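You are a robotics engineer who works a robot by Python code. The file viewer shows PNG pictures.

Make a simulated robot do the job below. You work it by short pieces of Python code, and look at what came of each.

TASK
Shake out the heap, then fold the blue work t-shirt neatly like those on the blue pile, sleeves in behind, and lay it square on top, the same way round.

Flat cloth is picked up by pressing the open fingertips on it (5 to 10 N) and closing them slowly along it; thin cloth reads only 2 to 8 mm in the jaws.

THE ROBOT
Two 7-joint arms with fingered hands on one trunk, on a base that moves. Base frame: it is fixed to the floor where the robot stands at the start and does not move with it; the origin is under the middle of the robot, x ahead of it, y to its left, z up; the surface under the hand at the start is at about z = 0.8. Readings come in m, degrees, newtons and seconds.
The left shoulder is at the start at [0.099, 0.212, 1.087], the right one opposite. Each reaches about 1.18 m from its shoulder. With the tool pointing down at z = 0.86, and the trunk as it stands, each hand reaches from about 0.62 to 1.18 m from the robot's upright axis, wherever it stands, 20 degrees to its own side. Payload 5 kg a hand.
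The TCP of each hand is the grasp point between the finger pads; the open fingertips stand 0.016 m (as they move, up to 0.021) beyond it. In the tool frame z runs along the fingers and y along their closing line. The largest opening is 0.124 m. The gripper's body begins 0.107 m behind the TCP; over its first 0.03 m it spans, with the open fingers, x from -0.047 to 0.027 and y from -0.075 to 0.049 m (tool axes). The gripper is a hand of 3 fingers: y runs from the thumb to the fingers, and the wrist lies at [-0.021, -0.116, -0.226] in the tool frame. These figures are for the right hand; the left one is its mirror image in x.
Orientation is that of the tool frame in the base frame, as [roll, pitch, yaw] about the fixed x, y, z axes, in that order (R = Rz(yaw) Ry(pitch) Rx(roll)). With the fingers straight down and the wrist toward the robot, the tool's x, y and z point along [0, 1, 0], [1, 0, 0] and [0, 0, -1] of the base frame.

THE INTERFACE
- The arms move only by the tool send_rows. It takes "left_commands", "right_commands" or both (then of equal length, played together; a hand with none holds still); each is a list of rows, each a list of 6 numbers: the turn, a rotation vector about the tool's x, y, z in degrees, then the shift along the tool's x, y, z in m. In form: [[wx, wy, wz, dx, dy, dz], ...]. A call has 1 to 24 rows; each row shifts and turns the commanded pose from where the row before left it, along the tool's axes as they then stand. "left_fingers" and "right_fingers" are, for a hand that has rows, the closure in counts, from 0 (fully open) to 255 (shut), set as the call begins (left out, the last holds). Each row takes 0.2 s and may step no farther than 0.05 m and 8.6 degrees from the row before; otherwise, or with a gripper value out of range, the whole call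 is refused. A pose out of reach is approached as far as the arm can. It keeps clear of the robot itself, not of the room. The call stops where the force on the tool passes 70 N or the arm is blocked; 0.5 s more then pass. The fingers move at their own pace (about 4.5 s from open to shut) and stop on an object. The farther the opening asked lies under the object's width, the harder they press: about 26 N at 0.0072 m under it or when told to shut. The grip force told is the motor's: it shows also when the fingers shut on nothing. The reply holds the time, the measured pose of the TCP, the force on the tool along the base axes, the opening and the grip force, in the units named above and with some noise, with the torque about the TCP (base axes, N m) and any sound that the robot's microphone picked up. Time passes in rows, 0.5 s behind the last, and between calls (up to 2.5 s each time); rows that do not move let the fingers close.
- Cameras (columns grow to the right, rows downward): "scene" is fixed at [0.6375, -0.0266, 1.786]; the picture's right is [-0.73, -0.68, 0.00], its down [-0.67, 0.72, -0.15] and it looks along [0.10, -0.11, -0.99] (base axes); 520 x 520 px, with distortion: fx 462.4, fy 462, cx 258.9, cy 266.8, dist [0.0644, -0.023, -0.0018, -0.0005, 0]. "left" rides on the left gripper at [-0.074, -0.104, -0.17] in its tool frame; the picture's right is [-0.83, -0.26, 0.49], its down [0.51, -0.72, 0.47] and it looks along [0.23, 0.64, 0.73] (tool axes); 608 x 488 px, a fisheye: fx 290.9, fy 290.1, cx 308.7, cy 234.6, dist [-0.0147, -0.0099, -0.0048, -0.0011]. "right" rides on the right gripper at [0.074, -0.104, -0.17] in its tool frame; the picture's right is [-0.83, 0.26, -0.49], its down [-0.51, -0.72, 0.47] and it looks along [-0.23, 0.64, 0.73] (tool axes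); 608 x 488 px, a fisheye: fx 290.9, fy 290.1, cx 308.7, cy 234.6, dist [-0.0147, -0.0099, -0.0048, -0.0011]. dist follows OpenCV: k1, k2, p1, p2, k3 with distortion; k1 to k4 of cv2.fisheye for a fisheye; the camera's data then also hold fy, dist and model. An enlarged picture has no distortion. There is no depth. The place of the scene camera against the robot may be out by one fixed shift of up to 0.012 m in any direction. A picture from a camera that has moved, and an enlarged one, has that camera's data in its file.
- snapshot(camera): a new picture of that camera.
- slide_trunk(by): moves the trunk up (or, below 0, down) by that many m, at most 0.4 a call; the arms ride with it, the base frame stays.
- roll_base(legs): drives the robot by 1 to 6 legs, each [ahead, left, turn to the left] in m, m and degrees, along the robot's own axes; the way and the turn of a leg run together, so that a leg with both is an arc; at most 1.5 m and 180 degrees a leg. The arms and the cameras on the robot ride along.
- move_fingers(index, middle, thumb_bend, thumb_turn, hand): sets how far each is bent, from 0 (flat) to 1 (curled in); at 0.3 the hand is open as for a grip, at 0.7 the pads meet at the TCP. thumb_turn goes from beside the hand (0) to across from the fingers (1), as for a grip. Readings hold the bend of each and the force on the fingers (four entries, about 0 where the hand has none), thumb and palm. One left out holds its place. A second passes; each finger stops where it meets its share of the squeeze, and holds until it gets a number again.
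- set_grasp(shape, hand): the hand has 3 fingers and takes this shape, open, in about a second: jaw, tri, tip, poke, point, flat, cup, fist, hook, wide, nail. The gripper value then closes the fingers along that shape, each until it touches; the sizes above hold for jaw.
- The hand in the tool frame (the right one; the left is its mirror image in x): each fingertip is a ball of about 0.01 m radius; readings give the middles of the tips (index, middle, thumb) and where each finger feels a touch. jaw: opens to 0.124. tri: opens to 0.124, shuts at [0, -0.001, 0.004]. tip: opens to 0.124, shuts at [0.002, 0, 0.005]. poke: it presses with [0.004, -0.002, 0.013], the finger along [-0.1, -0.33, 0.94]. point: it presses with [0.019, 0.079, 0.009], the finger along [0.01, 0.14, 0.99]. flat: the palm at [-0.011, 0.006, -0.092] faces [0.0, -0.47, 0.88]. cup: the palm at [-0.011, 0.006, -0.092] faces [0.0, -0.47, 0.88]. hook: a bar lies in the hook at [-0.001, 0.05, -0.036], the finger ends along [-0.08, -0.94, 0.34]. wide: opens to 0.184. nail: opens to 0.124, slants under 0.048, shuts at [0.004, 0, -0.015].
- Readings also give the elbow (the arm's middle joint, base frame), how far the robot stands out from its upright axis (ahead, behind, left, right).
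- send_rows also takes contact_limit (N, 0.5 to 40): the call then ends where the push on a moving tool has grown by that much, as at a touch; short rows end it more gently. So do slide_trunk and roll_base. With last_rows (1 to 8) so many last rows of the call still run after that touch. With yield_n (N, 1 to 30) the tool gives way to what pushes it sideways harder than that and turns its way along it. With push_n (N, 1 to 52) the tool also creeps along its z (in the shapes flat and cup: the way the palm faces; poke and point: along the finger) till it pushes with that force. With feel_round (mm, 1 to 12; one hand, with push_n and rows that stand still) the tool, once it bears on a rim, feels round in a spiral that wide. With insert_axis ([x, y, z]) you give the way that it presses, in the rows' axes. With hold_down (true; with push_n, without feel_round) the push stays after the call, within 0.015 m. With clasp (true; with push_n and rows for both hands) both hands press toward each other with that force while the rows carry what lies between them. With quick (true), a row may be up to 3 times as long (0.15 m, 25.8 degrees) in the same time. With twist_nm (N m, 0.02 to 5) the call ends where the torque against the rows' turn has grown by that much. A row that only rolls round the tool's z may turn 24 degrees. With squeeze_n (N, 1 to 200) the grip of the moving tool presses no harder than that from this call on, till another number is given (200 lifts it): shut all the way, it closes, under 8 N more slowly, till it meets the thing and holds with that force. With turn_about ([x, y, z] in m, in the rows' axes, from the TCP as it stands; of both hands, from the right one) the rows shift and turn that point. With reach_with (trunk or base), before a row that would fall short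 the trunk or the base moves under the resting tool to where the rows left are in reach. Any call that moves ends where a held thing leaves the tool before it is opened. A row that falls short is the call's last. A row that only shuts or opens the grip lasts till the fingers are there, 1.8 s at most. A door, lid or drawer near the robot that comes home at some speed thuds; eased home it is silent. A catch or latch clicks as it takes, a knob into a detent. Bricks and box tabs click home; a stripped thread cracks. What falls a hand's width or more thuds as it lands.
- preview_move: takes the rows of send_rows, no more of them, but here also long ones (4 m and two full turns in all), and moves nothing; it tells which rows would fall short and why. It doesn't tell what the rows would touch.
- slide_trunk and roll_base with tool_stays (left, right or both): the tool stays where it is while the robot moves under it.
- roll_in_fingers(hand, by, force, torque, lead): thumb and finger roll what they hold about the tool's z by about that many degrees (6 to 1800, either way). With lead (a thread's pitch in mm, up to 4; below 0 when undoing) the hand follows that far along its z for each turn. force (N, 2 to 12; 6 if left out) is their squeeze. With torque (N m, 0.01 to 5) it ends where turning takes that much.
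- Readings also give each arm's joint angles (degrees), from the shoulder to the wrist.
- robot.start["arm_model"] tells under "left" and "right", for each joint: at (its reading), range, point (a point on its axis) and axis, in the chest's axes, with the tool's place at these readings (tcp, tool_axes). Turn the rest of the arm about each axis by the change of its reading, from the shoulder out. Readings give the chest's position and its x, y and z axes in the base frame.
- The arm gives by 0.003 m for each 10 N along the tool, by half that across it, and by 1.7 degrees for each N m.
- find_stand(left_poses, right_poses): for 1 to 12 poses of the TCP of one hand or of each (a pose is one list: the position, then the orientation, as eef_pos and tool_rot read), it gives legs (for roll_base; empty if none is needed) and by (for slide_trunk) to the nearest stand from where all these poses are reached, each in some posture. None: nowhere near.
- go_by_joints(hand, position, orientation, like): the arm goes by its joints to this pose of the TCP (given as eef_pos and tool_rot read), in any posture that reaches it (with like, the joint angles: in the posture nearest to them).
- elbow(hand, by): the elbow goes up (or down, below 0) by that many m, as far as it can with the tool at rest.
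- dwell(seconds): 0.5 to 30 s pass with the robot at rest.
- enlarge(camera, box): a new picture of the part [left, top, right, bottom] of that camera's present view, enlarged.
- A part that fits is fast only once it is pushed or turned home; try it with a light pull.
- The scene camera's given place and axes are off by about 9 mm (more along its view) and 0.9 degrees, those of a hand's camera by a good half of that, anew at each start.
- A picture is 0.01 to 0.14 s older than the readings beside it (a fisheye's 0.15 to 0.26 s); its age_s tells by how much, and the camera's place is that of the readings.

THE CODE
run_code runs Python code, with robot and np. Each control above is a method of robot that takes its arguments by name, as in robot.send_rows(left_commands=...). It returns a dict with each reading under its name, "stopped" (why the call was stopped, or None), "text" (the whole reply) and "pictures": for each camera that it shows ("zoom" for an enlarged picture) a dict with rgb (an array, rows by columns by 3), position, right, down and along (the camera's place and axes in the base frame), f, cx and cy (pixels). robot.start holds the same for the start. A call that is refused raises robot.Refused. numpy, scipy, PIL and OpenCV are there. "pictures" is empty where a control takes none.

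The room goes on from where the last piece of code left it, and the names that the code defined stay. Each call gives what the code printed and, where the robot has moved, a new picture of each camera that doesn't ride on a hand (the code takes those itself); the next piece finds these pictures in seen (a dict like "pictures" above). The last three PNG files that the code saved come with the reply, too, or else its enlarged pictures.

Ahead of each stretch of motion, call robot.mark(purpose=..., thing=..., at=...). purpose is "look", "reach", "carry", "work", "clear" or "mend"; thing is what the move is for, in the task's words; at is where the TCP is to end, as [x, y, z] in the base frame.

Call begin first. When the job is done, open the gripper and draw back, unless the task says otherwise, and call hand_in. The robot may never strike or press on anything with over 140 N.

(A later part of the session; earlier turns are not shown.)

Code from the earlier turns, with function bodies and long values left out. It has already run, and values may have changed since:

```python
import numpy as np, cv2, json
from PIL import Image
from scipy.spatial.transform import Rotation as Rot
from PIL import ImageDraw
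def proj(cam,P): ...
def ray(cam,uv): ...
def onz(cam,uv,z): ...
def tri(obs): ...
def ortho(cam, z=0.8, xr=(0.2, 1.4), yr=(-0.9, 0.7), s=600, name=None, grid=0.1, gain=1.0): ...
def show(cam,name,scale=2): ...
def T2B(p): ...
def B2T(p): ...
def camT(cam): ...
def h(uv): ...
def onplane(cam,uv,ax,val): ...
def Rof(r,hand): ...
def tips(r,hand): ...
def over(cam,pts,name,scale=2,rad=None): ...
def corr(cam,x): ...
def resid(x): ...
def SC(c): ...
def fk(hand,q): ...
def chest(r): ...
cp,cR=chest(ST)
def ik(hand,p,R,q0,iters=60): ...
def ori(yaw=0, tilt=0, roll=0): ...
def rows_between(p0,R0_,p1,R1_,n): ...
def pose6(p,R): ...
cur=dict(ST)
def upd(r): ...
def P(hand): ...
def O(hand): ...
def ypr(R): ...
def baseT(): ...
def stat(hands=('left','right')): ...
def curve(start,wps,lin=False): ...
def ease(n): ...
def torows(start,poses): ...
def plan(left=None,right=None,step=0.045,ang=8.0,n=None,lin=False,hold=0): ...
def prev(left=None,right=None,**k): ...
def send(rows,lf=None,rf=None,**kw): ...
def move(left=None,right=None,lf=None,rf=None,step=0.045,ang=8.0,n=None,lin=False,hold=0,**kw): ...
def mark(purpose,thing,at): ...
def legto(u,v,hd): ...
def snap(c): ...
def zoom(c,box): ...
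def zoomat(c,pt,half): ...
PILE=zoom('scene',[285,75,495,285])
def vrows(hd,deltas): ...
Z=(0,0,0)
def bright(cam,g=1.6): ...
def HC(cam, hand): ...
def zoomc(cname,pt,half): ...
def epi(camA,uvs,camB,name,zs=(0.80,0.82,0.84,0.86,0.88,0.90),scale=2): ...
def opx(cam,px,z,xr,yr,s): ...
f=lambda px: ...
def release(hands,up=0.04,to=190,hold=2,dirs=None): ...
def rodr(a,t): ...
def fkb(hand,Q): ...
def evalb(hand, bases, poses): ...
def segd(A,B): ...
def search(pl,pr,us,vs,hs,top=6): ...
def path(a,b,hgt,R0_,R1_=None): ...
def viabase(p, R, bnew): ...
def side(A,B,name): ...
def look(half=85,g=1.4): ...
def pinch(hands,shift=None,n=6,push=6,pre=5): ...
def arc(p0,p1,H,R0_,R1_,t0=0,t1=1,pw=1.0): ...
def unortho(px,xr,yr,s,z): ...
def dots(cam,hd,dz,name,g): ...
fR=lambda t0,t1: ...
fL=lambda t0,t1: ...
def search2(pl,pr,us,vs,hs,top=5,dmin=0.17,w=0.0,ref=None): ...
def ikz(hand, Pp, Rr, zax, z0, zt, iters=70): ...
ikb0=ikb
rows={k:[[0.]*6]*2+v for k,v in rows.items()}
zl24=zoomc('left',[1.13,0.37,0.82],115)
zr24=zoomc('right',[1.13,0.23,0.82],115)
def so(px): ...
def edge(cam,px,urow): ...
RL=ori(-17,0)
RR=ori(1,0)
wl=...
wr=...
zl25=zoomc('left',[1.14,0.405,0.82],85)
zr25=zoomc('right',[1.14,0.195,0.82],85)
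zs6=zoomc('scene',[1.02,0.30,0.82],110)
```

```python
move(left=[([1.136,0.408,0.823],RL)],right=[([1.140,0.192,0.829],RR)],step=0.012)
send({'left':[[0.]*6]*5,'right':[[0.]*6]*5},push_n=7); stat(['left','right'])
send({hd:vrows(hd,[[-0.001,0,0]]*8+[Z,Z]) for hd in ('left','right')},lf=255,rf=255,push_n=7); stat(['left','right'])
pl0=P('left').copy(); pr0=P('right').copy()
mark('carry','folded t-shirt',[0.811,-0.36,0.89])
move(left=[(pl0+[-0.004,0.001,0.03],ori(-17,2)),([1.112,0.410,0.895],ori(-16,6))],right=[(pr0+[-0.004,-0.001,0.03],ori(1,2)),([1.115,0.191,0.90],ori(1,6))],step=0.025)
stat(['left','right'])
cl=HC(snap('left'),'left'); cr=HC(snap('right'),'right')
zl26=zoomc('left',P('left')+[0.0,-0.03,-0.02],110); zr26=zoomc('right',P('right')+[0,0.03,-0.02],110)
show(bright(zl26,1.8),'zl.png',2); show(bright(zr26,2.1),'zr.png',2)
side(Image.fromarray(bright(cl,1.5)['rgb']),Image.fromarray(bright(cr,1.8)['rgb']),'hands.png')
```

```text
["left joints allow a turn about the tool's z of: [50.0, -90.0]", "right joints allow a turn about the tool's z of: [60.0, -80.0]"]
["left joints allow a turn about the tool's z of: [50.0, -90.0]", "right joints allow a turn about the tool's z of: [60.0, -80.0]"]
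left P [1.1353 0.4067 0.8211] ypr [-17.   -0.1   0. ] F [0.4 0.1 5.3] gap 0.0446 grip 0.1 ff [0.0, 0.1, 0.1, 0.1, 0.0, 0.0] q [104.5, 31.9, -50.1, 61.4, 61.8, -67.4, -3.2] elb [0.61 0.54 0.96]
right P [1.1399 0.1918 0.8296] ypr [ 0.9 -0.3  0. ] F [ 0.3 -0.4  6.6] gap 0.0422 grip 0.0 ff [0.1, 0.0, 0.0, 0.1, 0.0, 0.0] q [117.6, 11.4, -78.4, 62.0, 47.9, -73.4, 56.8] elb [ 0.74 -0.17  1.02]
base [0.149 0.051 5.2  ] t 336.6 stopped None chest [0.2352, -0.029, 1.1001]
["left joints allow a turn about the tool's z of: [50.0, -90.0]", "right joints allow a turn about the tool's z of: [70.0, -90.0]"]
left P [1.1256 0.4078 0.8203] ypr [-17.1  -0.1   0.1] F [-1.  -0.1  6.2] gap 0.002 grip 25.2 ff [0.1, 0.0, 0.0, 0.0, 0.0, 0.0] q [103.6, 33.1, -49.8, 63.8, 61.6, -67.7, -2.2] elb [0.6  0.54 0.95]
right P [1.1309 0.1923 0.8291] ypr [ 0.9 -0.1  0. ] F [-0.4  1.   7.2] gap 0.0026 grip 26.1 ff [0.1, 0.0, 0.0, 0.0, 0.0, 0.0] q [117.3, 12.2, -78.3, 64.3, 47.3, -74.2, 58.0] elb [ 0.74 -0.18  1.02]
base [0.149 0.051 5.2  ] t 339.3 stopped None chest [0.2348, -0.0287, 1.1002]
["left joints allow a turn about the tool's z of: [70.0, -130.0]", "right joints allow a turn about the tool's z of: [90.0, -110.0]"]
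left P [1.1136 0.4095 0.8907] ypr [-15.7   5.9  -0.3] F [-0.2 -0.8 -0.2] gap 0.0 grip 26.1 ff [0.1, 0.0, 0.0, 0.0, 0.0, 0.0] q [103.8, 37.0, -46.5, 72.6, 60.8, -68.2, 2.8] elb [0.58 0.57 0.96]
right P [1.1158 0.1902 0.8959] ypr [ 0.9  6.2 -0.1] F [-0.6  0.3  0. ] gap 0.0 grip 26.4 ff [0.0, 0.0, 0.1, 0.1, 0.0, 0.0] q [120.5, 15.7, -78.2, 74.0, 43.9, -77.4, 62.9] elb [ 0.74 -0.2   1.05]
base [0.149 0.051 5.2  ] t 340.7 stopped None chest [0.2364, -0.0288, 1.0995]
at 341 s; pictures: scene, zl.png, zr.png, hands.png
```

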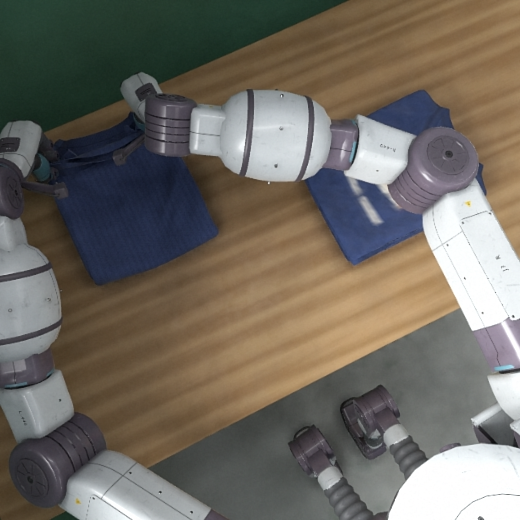

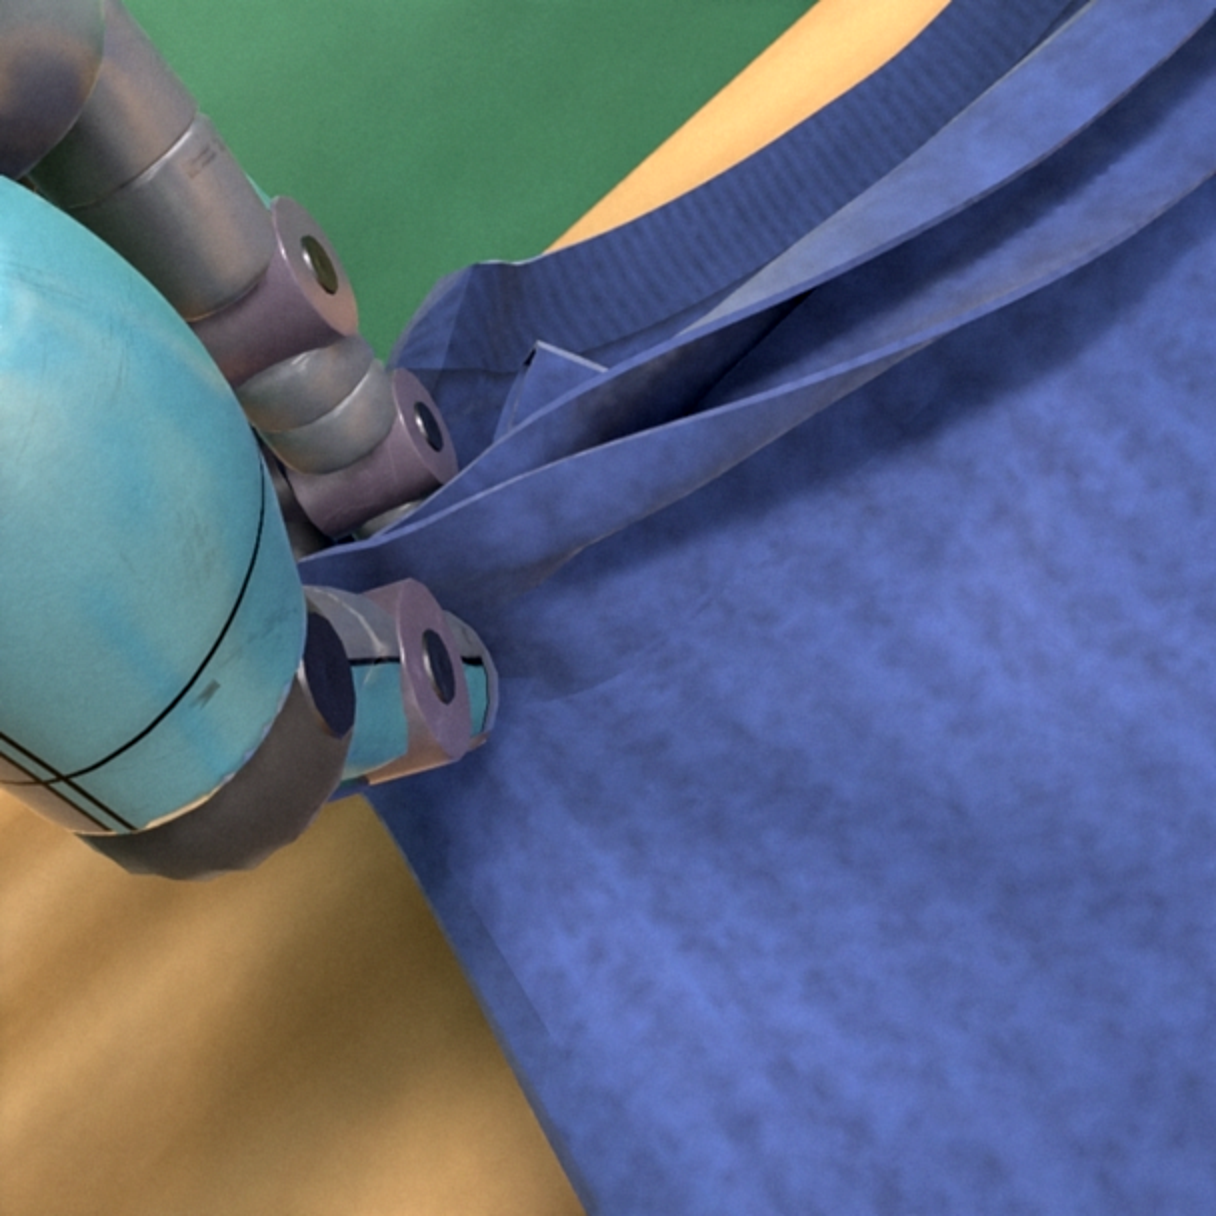

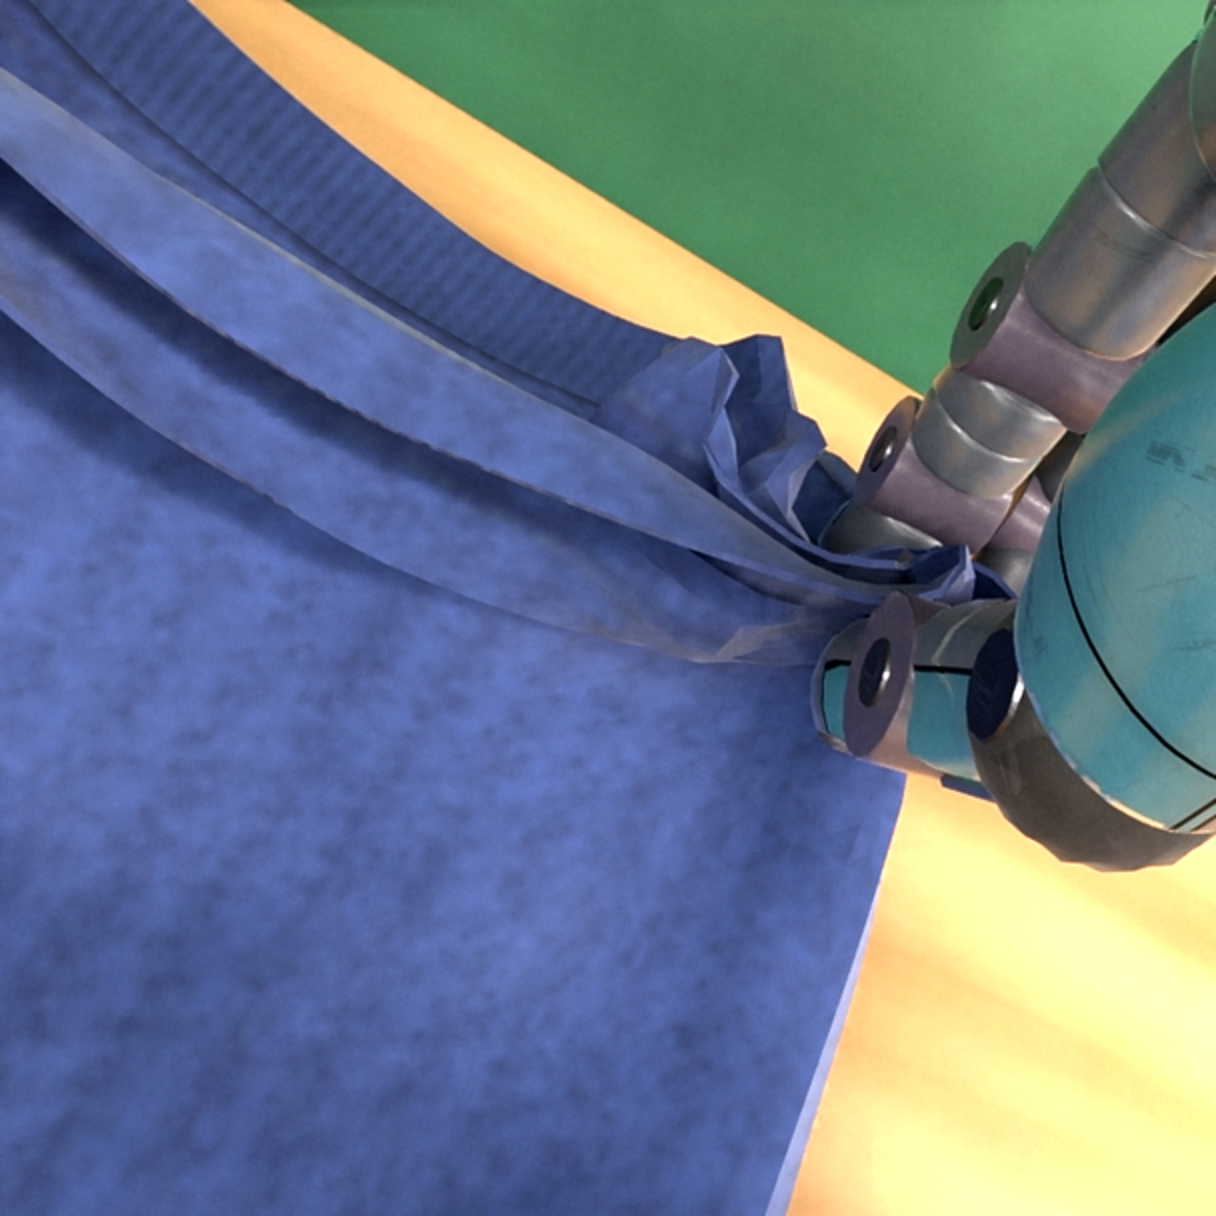

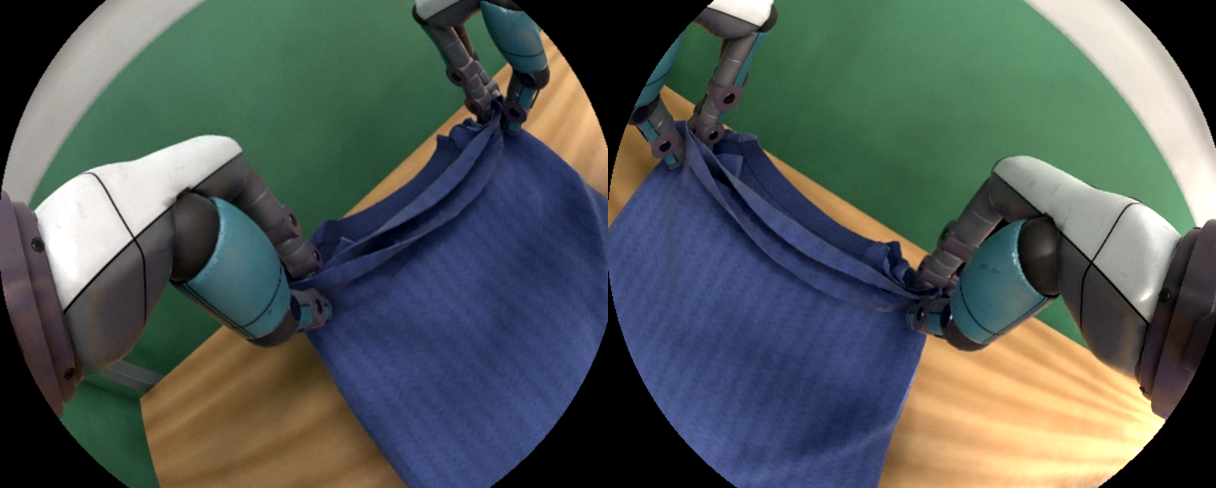

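```python
sc=snap('scene'); b=np.array(baseT()); Rb=Rot.from_euler('z',-b[2],degrees=True).as_matrix()
for nm,px,z in [('r toe',(347,402),0.04),('r knee front',(378,387),0.4),('r knee out',(398,402),0.4),('l knee',(305,428),0.4),('chest',(470,447),1.2)]:
    p=onz(sc,px,z); print(nm,(Rb@(p-[b[0],b[1],0])).round(2))
ikb=lambda hand,Pp,Rr: ikz(hand,Pp,Rr,cR[2],cp[2],1.0)
for yl,yr,tl in [(64,86,50),(58,84,50)]:
    pl=[((0.70,-0.065,1.17),ori(yl,20)),((0.70,-0.25,1.08),ori(yl,tl*0.8)),((0.70,-0.34,0.90),ori(yl,tl)),((0.70,-0.43,0.90),ori(yl,0))]
    pr=[((0.92,-0.065,1.17),ori(yr,20)),((0.92,-0.25,1.08),ori(yr,tl*0.8)),((0.92,-0.34,0.90),ori(yr,tl)),((0.92,-0.43,0.90),ori(yr,0))]
    print('C',yl,yr,tl); search2(pl,pr,[0.16,0.19,0.22],np.arange(-1.05,-0.79,0.04),[55,60,65,70,75],top=6)
ikb=ikb0
ortho(bright(PILE,1.5),0.854,(0.62,1.0),(-0.46,0.0),2000,'o.png',0.02)
```

```text
r toe [ 0.12 -0.09  0.04]
r knee front [ 0.18 -0.15  0.4 ]
r knee out [ 0.12 -0.18  0.4 ]
l knee [0.19 0.09 0.4 ]
chest [ 0.23 -0.06  1.2 ]
C 64 86 50
[ 0.22 -1.01 70.  ] score 23 L [23. 31. 25. 26.] R [23. 53. 42. 45.] armdist 0.22 wall -0.39 elbz 0.97
[ 0.19 -0.97 70.  ] score 21 L [22. 27. 21. 24.] R [33. 52. 41. 45.] armdist 0.22 wall -0.35 elbz 0.97
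[ 0.22 -0.97 70.  ] score 20 L [26. 26. 20. 25.] R [41. 48. 37. 41.] armdist 0.22 wall -0.35 elbz 0.97
[ 0.22 -0.97 75.  ] score 19 L [19. 26. 22. 21.] R [44. 46. 36. 39.] armdist 0.22 wall -0.36 elbz 0.98
[ 0.19 -0.97 65.  ] score 18 L [29. 25. 18. 24.] R [23. 54. 43. 47.] armdist 0.22 wall -0.34 elbz 0.96
[ 0.22 -0.97 65.  ] score 17 L [33. 24. 17. 24.] R [34. 50. 39. 43.] armdist 0.22 wall -0.33 elbz 0.96
C 58 84 50
[ 0.19 -0.97 65.  ] score 25 L [30. 31. 25. 27.] R [26. 53. 42. 46.] armdist 0.22 wall -0.33 elbz 0.96
[ 0.22 -0.97 70.  ] score 27 L [27. 32. 27. 27.] R [42. 47. 36. 40.] armdist 0.22 wall -0.34 elbz 0.97
[ 0.22 -0.97 65.  ] score 25 L [34. 30. 25. 26.] R [36. 49. 38. 42.] armdist 0.22 wall -0.33 elbz 0.97
[ 0.22 -1.01 70.  ] score 25 L [25. 35. 32. 29.] R [26. 52. 40. 45.] armdist 0.22 wall -0.38 elbz 0.97
[ 0.19 -0.97 70.  ] score 23 L [23. 31. 28. 25.] R [35. 51. 40. 44.] armdist 0.22 wall -0.35 elbz 0.97
[ 0.19 -0.93 70.  ] score 23 L [25. 29. 23. 23.] R [44. 46. 36. 40.] armdist 0.22 wall -0.31 elbz 0.98
at 341 s; pictures: o.png
```

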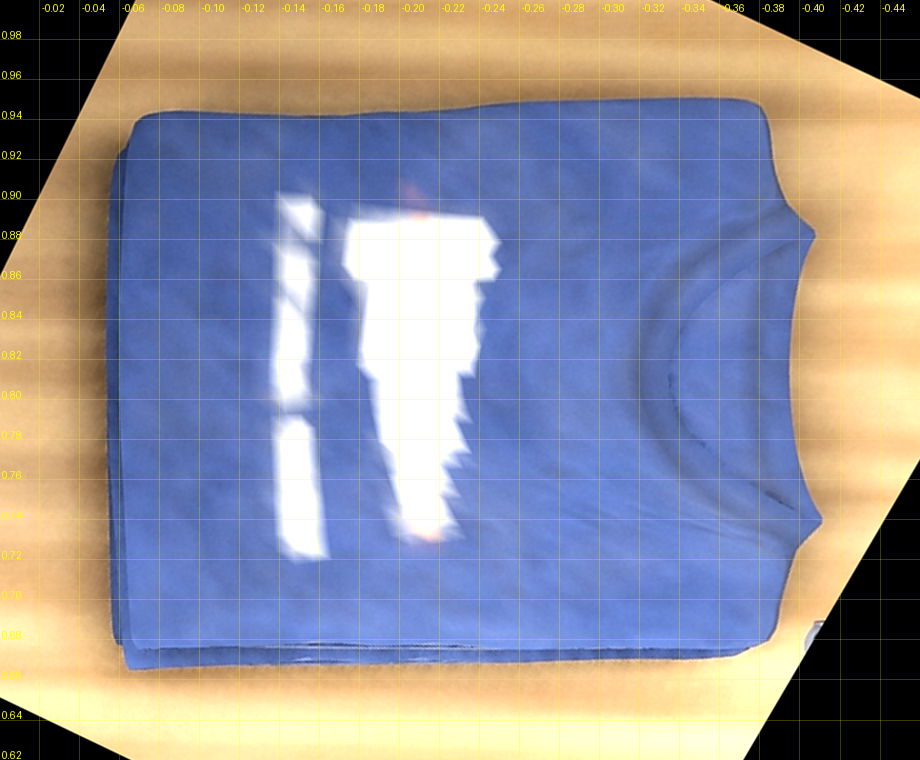

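```python
def two(c,phi,tl,twl=0,twr=0,half=0.1103,sk=0.002):
    Rz=Rot.from_euler('z',phi,degrees=True).as_matrix(); c=np.array(c,float)
    Ry=Rot.from_euler('y',-tl,degrees=True).as_matrix()
    return (c+Rz@[-sk,half,0],Rz@Ry@ori(-16-twl,0)),(c+Rz@[sk,-half,0],Rz@Ry@ori(1-twr,0))
def wps(lst): 
    w=[two(*a) for a in lst]; return dict(left=[x[0] for x in w],right=[x[1] for x in w])
bC=(0.19,-0.96,69.0); b=baseT()
cc_,_=viabase((0.66,-0.13,1.205),np.eye(3),bC); phi0=76-(bC[2]-b[2]); print(cc_,phi0)
W=wps([((1.075,0.30,0.99),0,12),((1.01,0.295,1.09),0,16),((1.0,0.26,1.165),1,18,2),((1.04,0.13,1.2),6,18,4),(cc_,phi0,18,6)])
prev(**W)
for hd in W:
    m,pt,q=evalb(hd,np.array([b]),W[hd]); print(hd,m.round(0),pt[0,:,3].round(2).tolist(),q[0,-1].round(0))
```

```text
[ 1.10106957 -0.0043409   1.205     ] 12.200000000000003
17 rows; every row is in reach
left fingertips at the last pose, as now bent (base frame): [[1.037, -0.297, 1.2], [1.05, -0.277, 1.202], [1.025, -0.279, 1.196]]
right fingertips at the last pose, as now bent (base frame): [[1.017, -0.502, 1.201], [1.01, -0.524, 1.201], [0.996, -0.506, 1.195]]
left [[48. 43. 38. 33. 31.]] [[0.55, 0.62, 1.01], [0.52, 0.65, 1.05], [0.54, 0.64, 1.09], [0.61, 0.55, 1.13], [0.67, 0.43, 1.16]] [133.  18. -62.  80.  50. -84.  36.]
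right [[28. 22. 21. 28. 36.]] [[0.74, -0.22, 1.06], [0.73, -0.25, 1.14], [0.72, -0.27, 1.17], [0.7, -0.35, 1.14], [0.68, -0.39, 1.11]] [127.  39. -52.  80.  57. -79.  24.]
at 341 s; pictures: scene
```

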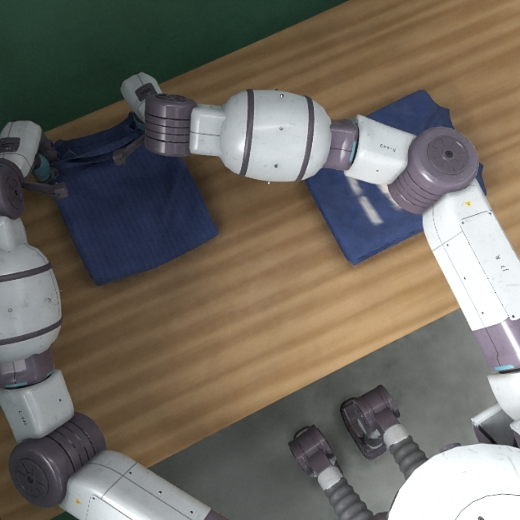

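```python
from scipy.interpolate import PchipInterpolator
def state():
    c=(P('left')+P('right'))/2; d=P('left')-P('right'); return c,np.degrees(np.arctan2(-d[0],d[1]))
def both(keys):
    # keys: rows of (u,v,z,phi,tilt,twl,twr); first row is the present state
    K=np.array(keys,float); s=np.r_[0,np.cumsum(np.linalg.norm(np.diff(K[:,:3],axis=0),axis=1)+0.002*np.abs(np.diff(K[:,3:5],axis=0)).sum(1)+1e-4)]; f=PchipInterpolator(s/s[-1],K)
    def g(i,hd):
        k=K[0]; p0,R0_=two(k[:3],*k[3:])[i]; dp=P(hd)-p0; dr=Rot.from_matrix(O(hd)@R0_.T).as_rotvec()
        def fn(t):
            k=f(t); p,R=two(k[:3],*k[3:])[i]; return p+dp*(1-t),Rot.from_rotvec(dr*(1-t)).as_matrix()@R
        return fn
    return dict(left=g(0,'left'),right=g(1,'right'))
c,ph=state(); print(c,ph)
K1=(1.0,0.285,1.17,0,18,2,0)
move(**both([(*c,0,6,0,0),(1.075,0.30,0.99,0,12,0,0),(1.015,0.296,1.09,0,16,1,0),K1]),step=0.04)
stat(['left','right'])
cl=HC(snap('left'),'left'); cr=HC(snap('right'),'right')
side(Image.fromarray(bright(cl,1.5)['rgb']),Image.fromarray(bright(cr,1.8)['rgb']),'hands.png')
zs7=zoomc('scene',[1.0,0.285,1.0],120); show(bright(zs7,1.8),'zs.png',2)
```

```text
[1.11473326 0.29985062 0.8933    ] 0.5815744825687142
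["left joints allow a turn about the tool's z of: [160.0, -180.0]", "right joints allow a turn about the tool's z of: [130.0, -160.0]"]
left P [0.9981 0.3963 1.1698] ypr [-19.2  16.9   6. ] F [-0.5 -1.4 -0.7] gap 0.0 grip 26.1 ff [0.0, 0.0, 0.0, 0.0, 0.0, 0.0] q [116.6, 45.2, -40.6, 93.6, 64.4, -81.7, 10.8] elb [0.55 0.62 1.06]
right P [1.0026 0.1746 1.169 ] ypr [ 1.3 17.9 -0.3] F [-0.1  0.4 -0.7] gap 0.0 grip 26.3 ff [0.0, 0.0, 0.1, 0.0, 0.1, 0.0] q [135.9, 20.7, -70.8, 93.2, 47.1, -95.1, 66.4] elb [ 0.73 -0.25  1.18]
base [0.149 0.051 5.2  ] t 343.5 stopped None chest [0.2368, -0.0289, 1.0992]
at 345 s; pictures: scene, hands.png, zs.png
```

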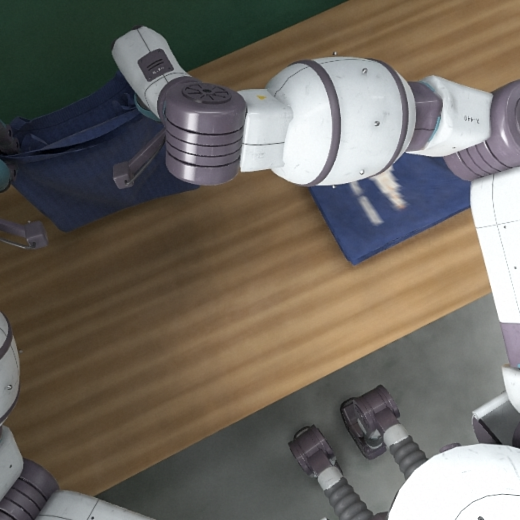

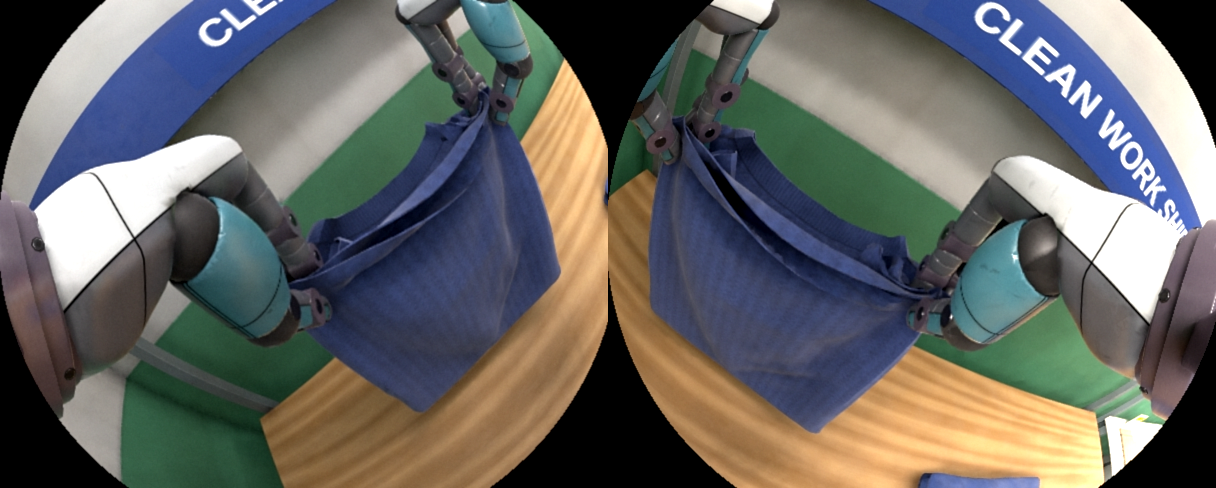

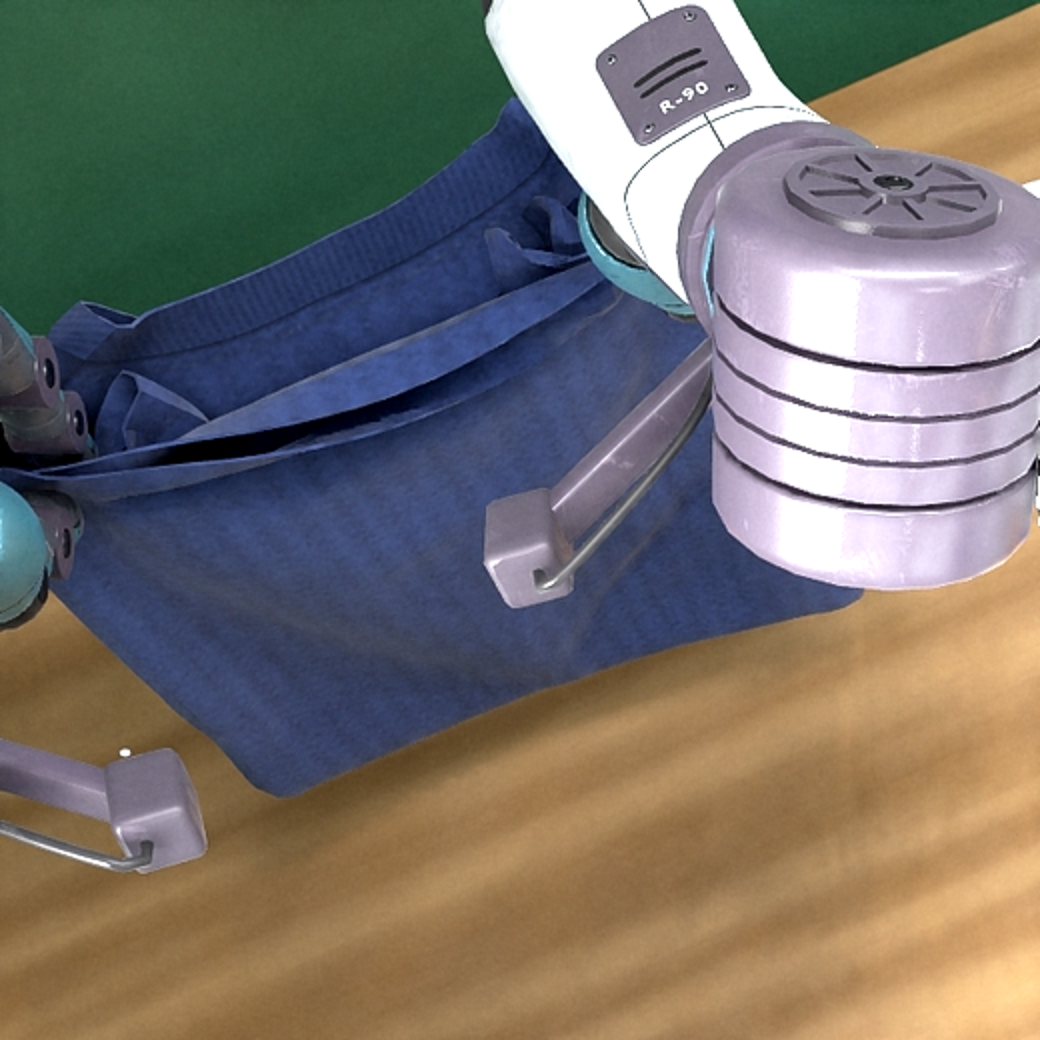

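```python
cL,eL=tri([(cl,(420,411)),(cr,(43,305)),(zs7,h((280,797)))]); cRr,eR=tri([(cl,(560,273)),(cr,(210,432))])
print(cL.round(3),eL,cRr.round(3),eR)
print('neck',tri([(cl,(324,219)),(cr,(755-608,130))]),tri([(cl,(427,123)),(cr,(905-608,236))]))
low=min(cL[2],cRr[2]); hang=1.17-low; print('hang',hang)
if hang<0.31:
    K2=(*cc_[:2],1.205,phi0,18,6,1)
    move(**both([K1,(1.035,0.15,1.2,5,18,4,0),K2]),step=0.035); stat(['left','right'])
    print(legto(*bC))
    r=upd(robot.roll_base(legs=[legto(*bC)])); print(r['stopped']); stat(['left','right'])
    print([l for l in r['text'].split('\n') if l and not l.startswith(('left_','right_'))])
    cl=HC(snap('left'),'left'); cr=HC(snap('right'),'right')
    side(Image.fromarray(bright(cl,1.3)['rgb']),Image.fromarray(bright(cr,1.5)['rgb']),'hands.png')
    sc=snap('scene'); show(bright(sc,1.3),'s.png',2)
```

```text
[0.954 0.422 0.946] [0.0028 0.0027 0.0054] [0.947 0.155 0.892] [0.0007 0.0007]
neck (array([1.02078075, 0.34829114, 1.19130987]), array([0.0042, 0.0042])) (array([1.05632148, 0.20362211, 1.16265542]), array([0.0024, 0.0024]))
hang 0.27757446067166913
["left joints allow a turn about the tool's z of: [100.0, -120.0]", "right joints allow a turn about the tool's z of: [130.0, -100.0]"]
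left P [1.0765 0.1033 1.206 ] ypr [-10.8  17.1   7.2] F [-0.6 -1.4 -1.4] gap 0.0 grip 25.8 ff [0.0, 0.0, 0.1, 0.0, 0.0, 0.0] q [128.7, 15.8, -53.9, 80.2, 44.0, -88.2, 32.5] elb [0.68 0.41 1.13]
right P [ 1.1267 -0.1118  1.2054] ypr [12.  18.2 -0.1] F [ 0.1  0.3 -0.5] gap 0.0 grip 25.5 ff [0.0, 0.0, 0.0, 0.0, 0.1, 0.0] q [133.5, 41.8, -63.3, 80.5, 62.4, -73.7, 29.0] elb [ 0.67 -0.41  1.15]
base [0.149 0.051 5.2  ] t 347.4 stopped None chest [0.2376, -0.0291, 1.0973]
[-0.6079884825613789, -0.8756386334611278, 63.8]
None
left P [ 0.5476 -0.092   1.2047] ypr [54.7 16.8  6.7] F [ 1.  -0.5 -1.4] gap 0.0 grip 25.7 ff [0.0, 0.0, 0.1, 0.0, 0.1, 0.0] q [128.5, 16.0, -54.3, 80.1, 44.6, -87.8, 32.9] elb [ 0.1  -0.32  1.13]
right P [ 0.764  -0.1353  1.2043] ypr [77.5 18.2 -0.1] F [-0.4  0.3 -0.4] gap 0.0 grip 26.4 ff [0.0, 0.0, 0.0, 0.0, 0.0, 0.0] q [133.1, 41.9, -63.4, 80.7, 62.2, -73.5, 29.2] elb [ 0.84 -0.68  1.15]
base [ 0.21  -0.958 70.8  ] t 355.8 stopped None chest [-0.093, -0.9064, 1.1002]
['clock: 355.8', 'trunk travel left (down, up): [-0.277, 0.286]', 'robot x, y, heading: [-0.1473, -0.9693, 49.8]', 'stands out: [1.0, 0.3, 0.41, 0.6]', 'chest position: [-0.093, -0.9064, 1.1002]', 'chest axes: [[0.5227, 0.6164, -0.5889], [-0.7627, 0.6468, 0.0001], [0.3809, 0.4491, 0.8082]]', 'cut short: leg 1']
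at 357 s; pictures: scene, hands.png, s.png
```

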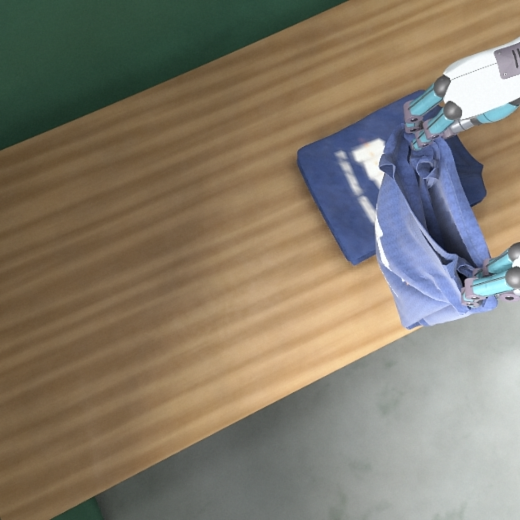

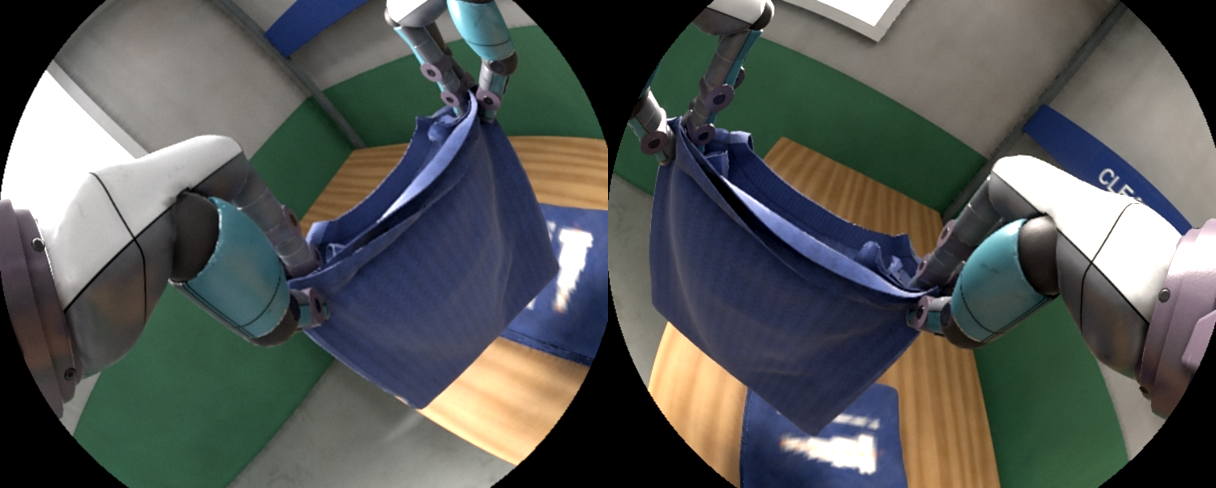

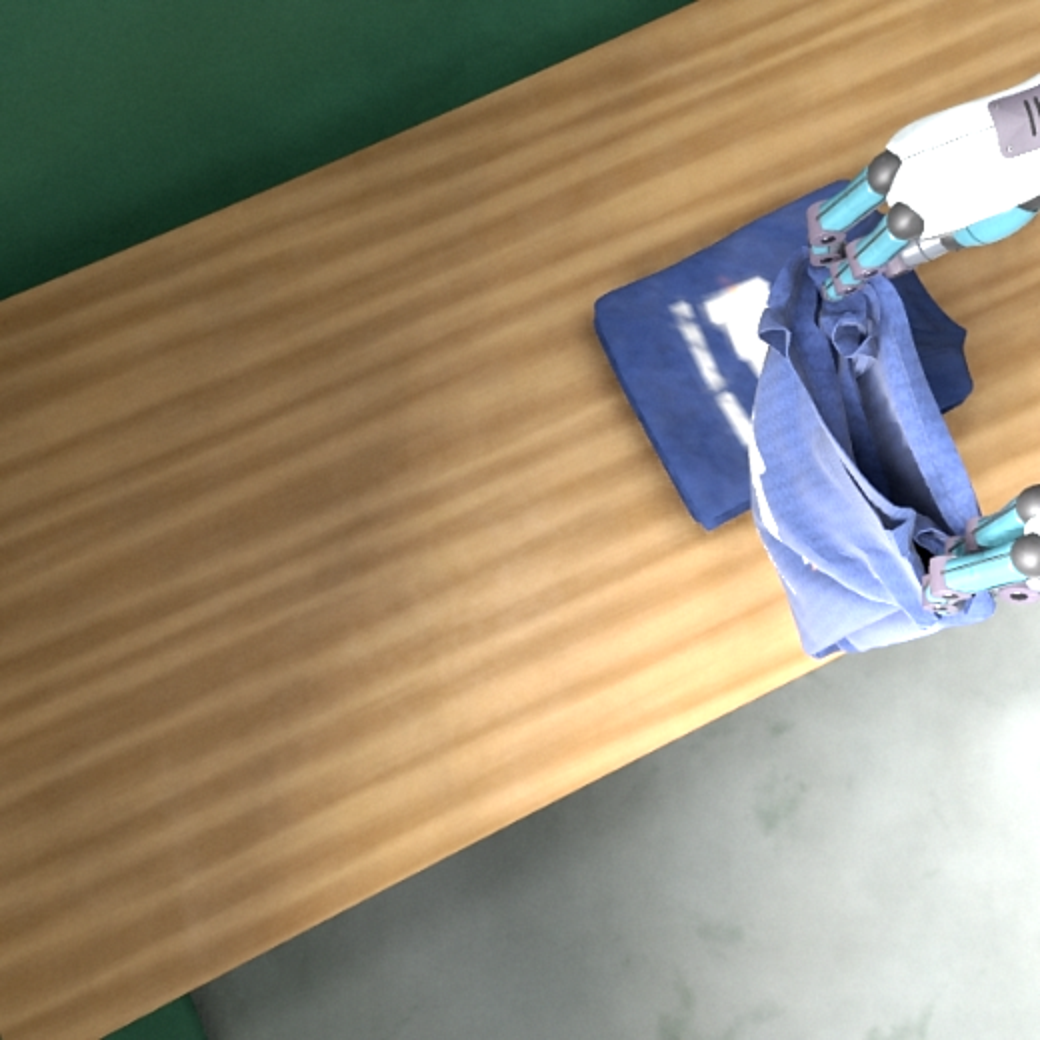

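```python
zs8=zoomc('scene',[0.655,-0.11,1.1],105); show(bright(zs8,1.1),'zs.png',2)
zp=zoomc('right',[0.81,-0.22,0.854],95); zq=zoomc('left',[0.81,-0.18,0.854],70)
side(ortho(bright(zp,1.4),0.854,(0.62,1.0),(-0.40,0.0),1600,None,0.02),ortho(bright(zq,1.2),0.854,(0.62,1.0),(-0.40,0.0),1600,None,0.02),'o.png')
# told hand pose against the scene camera
show(bright(zs8,1.1),'zs.png',2); I=Image.open('zs.png'); D=ImageDraw.Draw(I)
for hd in ('left','right'):
    for t in tips(cur,hd):
        x,y=proj(zs8,B2T(t))*2; D.ellipse([x-6,y-6,x+6,y+6],outline='red',width=2)
I.save('zs.png')
```

```text
at 357 s; pictures: o.png, zs.png
```

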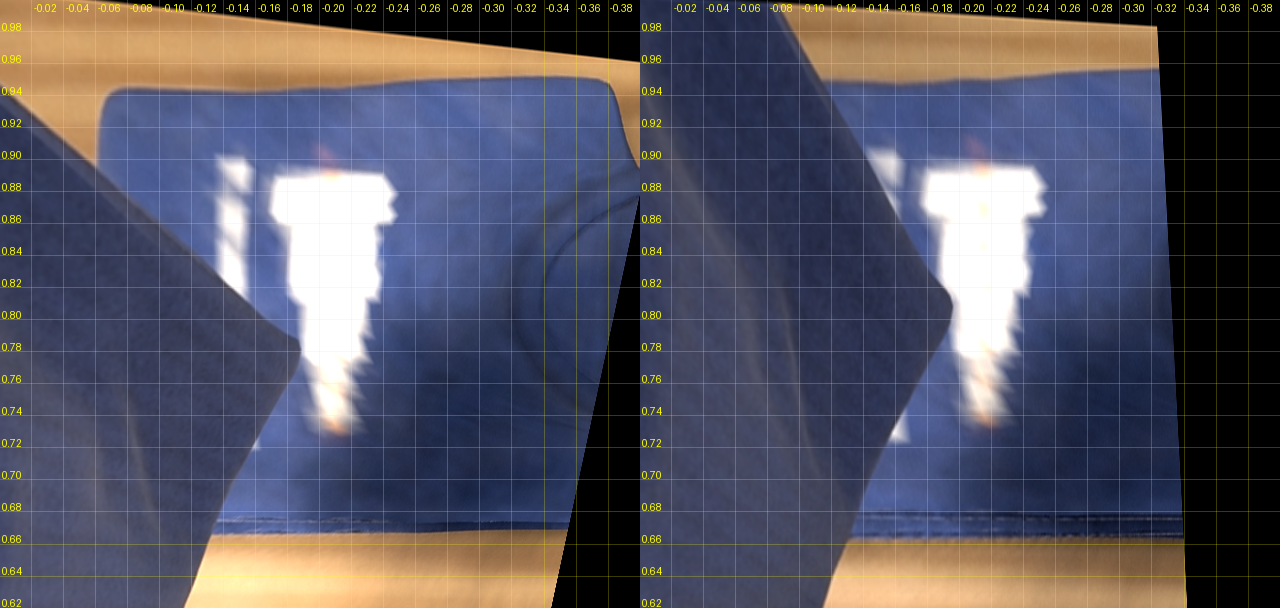

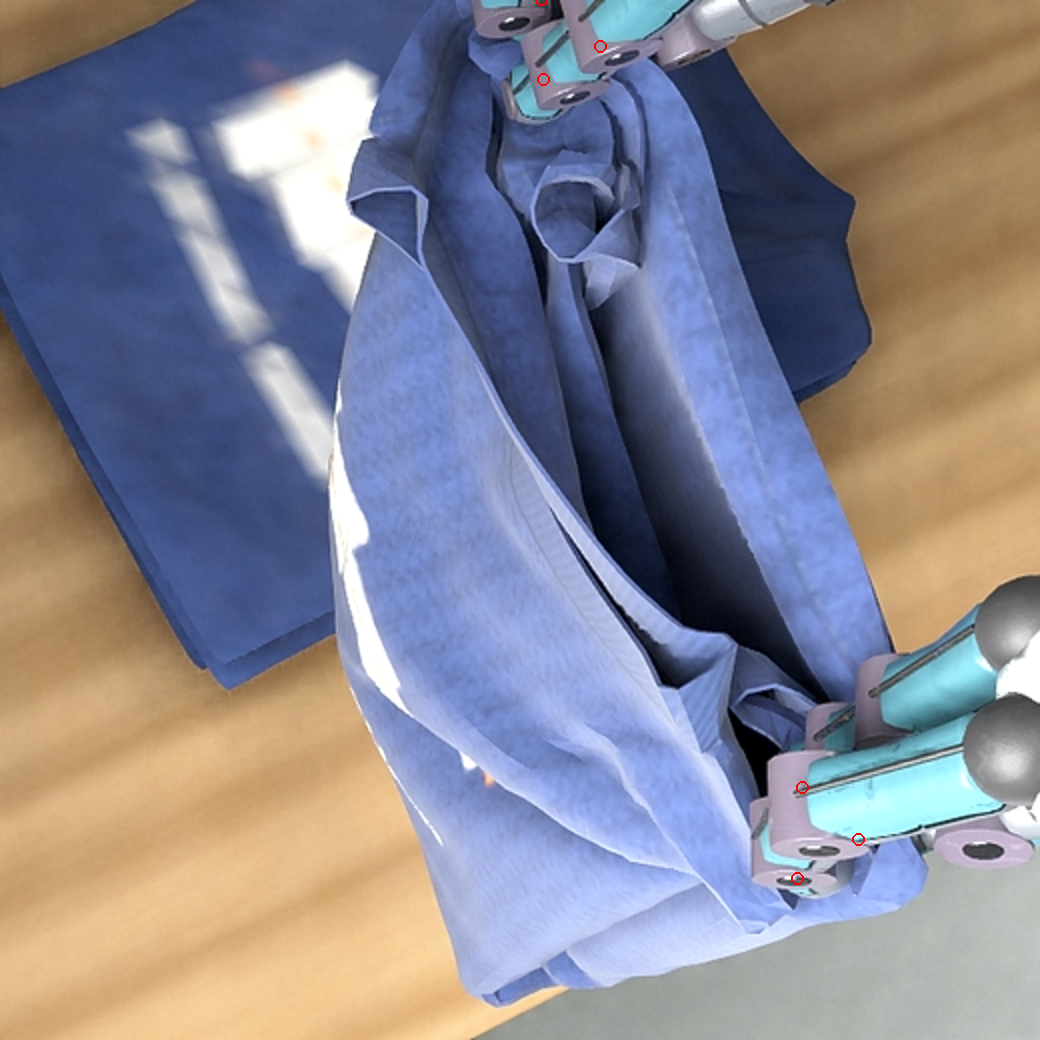

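```python
c,ph=state(); print(c,ph); b=np.array(baseT())
K3=(0.814,-0.055,1.17,90,22,10,4)
K0=(*c,ph,18,6,1)
lay=[K3,(0.814,-0.075,1.13,90,25,10,4),(0.814,-0.20,1.085,90,38,10,4),(0.814,-0.295,0.99,90,47,10,4),(0.814,-0.335,0.895,90,52,10,4)]
W=wps([(k[:3],*k[3:]) for k in lay])
ikb=lambda hand,Pp,Rr: ikz(hand,Pp,Rr,cR[2],cp[2],1.0)
for hd in W:
    m,pt,q=evalb(hd,b[None],W[hd]); print(hd,m.round(0),'elb',pt[0,:,3].round(2).tolist(),'wrist',pt[0,-1,5].round(2))
ikb=ikb0
prev(**both([K0]+lay),step=0.06,ang=10)
mark('carry','folded t-shirt',[0.814,-0.335,0.895])
move(**both([K0,(0.75,-0.075,1.195,85,20,8,3),K3]),step=0.03); stat(['left','right'])
cl=HC(snap('left'),'left'); cr=HC(snap('right'),'right')
side(Image.fromarray(bright(cl,1.3)['rgb']),Image.fromarray(bright(cr,1.5)['rgb']),'hands.png')
zs9=zoomc('scene',[0.81,-0.09,0.98],120); show(bright(zs9,1.2),'zs.png',2)
```

```text
[ 0.6558272  -0.11361908  1.2045    ] 78.6781447632814
left [[20. 23. 22. 12.  9.]] elb [[0.25, -0.37, 1.17], [0.23, -0.36, 1.14], [0.21, -0.35, 1.09], [0.23, -0.36, 0.99], [0.24, -0.37, 0.98]] wrist [ 0.63 -0.57  0.96]
right [[40. 50. 57. 42. 40.]] elb [[0.79, -0.6, 1.12], [0.82, -0.64, 1.07], [0.9, -0.83, 1.0], [0.91, -0.98, 1.01], [0.9, -1.02, 0.96]] wrist [ 0.94 -0.58  0.94]
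18 rows; every row is in reach
left fingertips at the last pose, as now bent (base frame): [[0.545, -0.569, 0.891], [0.527, -0.555, 0.899], [0.525, -0.571, 0.882]]
right fingertips at the last pose, as now bent (base frame): [[0.738, -0.635, 0.895], [0.757, -0.648, 0.892], [0.738, -0.65, 0.88]]
["left joints allow a turn about the tool's z of: [60.0, -50.0]", "right joints allow a turn about the tool's z of: [70.0, -20.0]"]
left P [ 0.7039 -0.0568  1.1708] ypr [62.3 19.5 10. ] F [ 1.4 -0.9 -1.4] gap 0.0 grip 25.9 ff [0.0, 0.0, 0.1, 0.0, 0.1, 0.0] q [135.0, -2.8, -66.4, 52.3, 36.8, -77.9, 40.1] elb [ 0.25 -0.37  1.17]
right P [ 0.9234 -0.0533  1.1701] ypr [86.7 22.   1.1] F [-0.8  0.  -0.6] gap 0.0 grip 26.1 ff [0.0, 0.0, 0.1, 0.0, 0.0, 0.0] q [132.0, 33.3, -56.8, 42.4, 77.4, -59.7, -11.9] elb [ 0.8  -0.62  1.15]
base [ 0.21  -0.958 70.8  ] t 359.3 stopped None chest [-0.0929, -0.9063, 1.097]
at 360 s; pictures: scene, hands.png, zs.png
```

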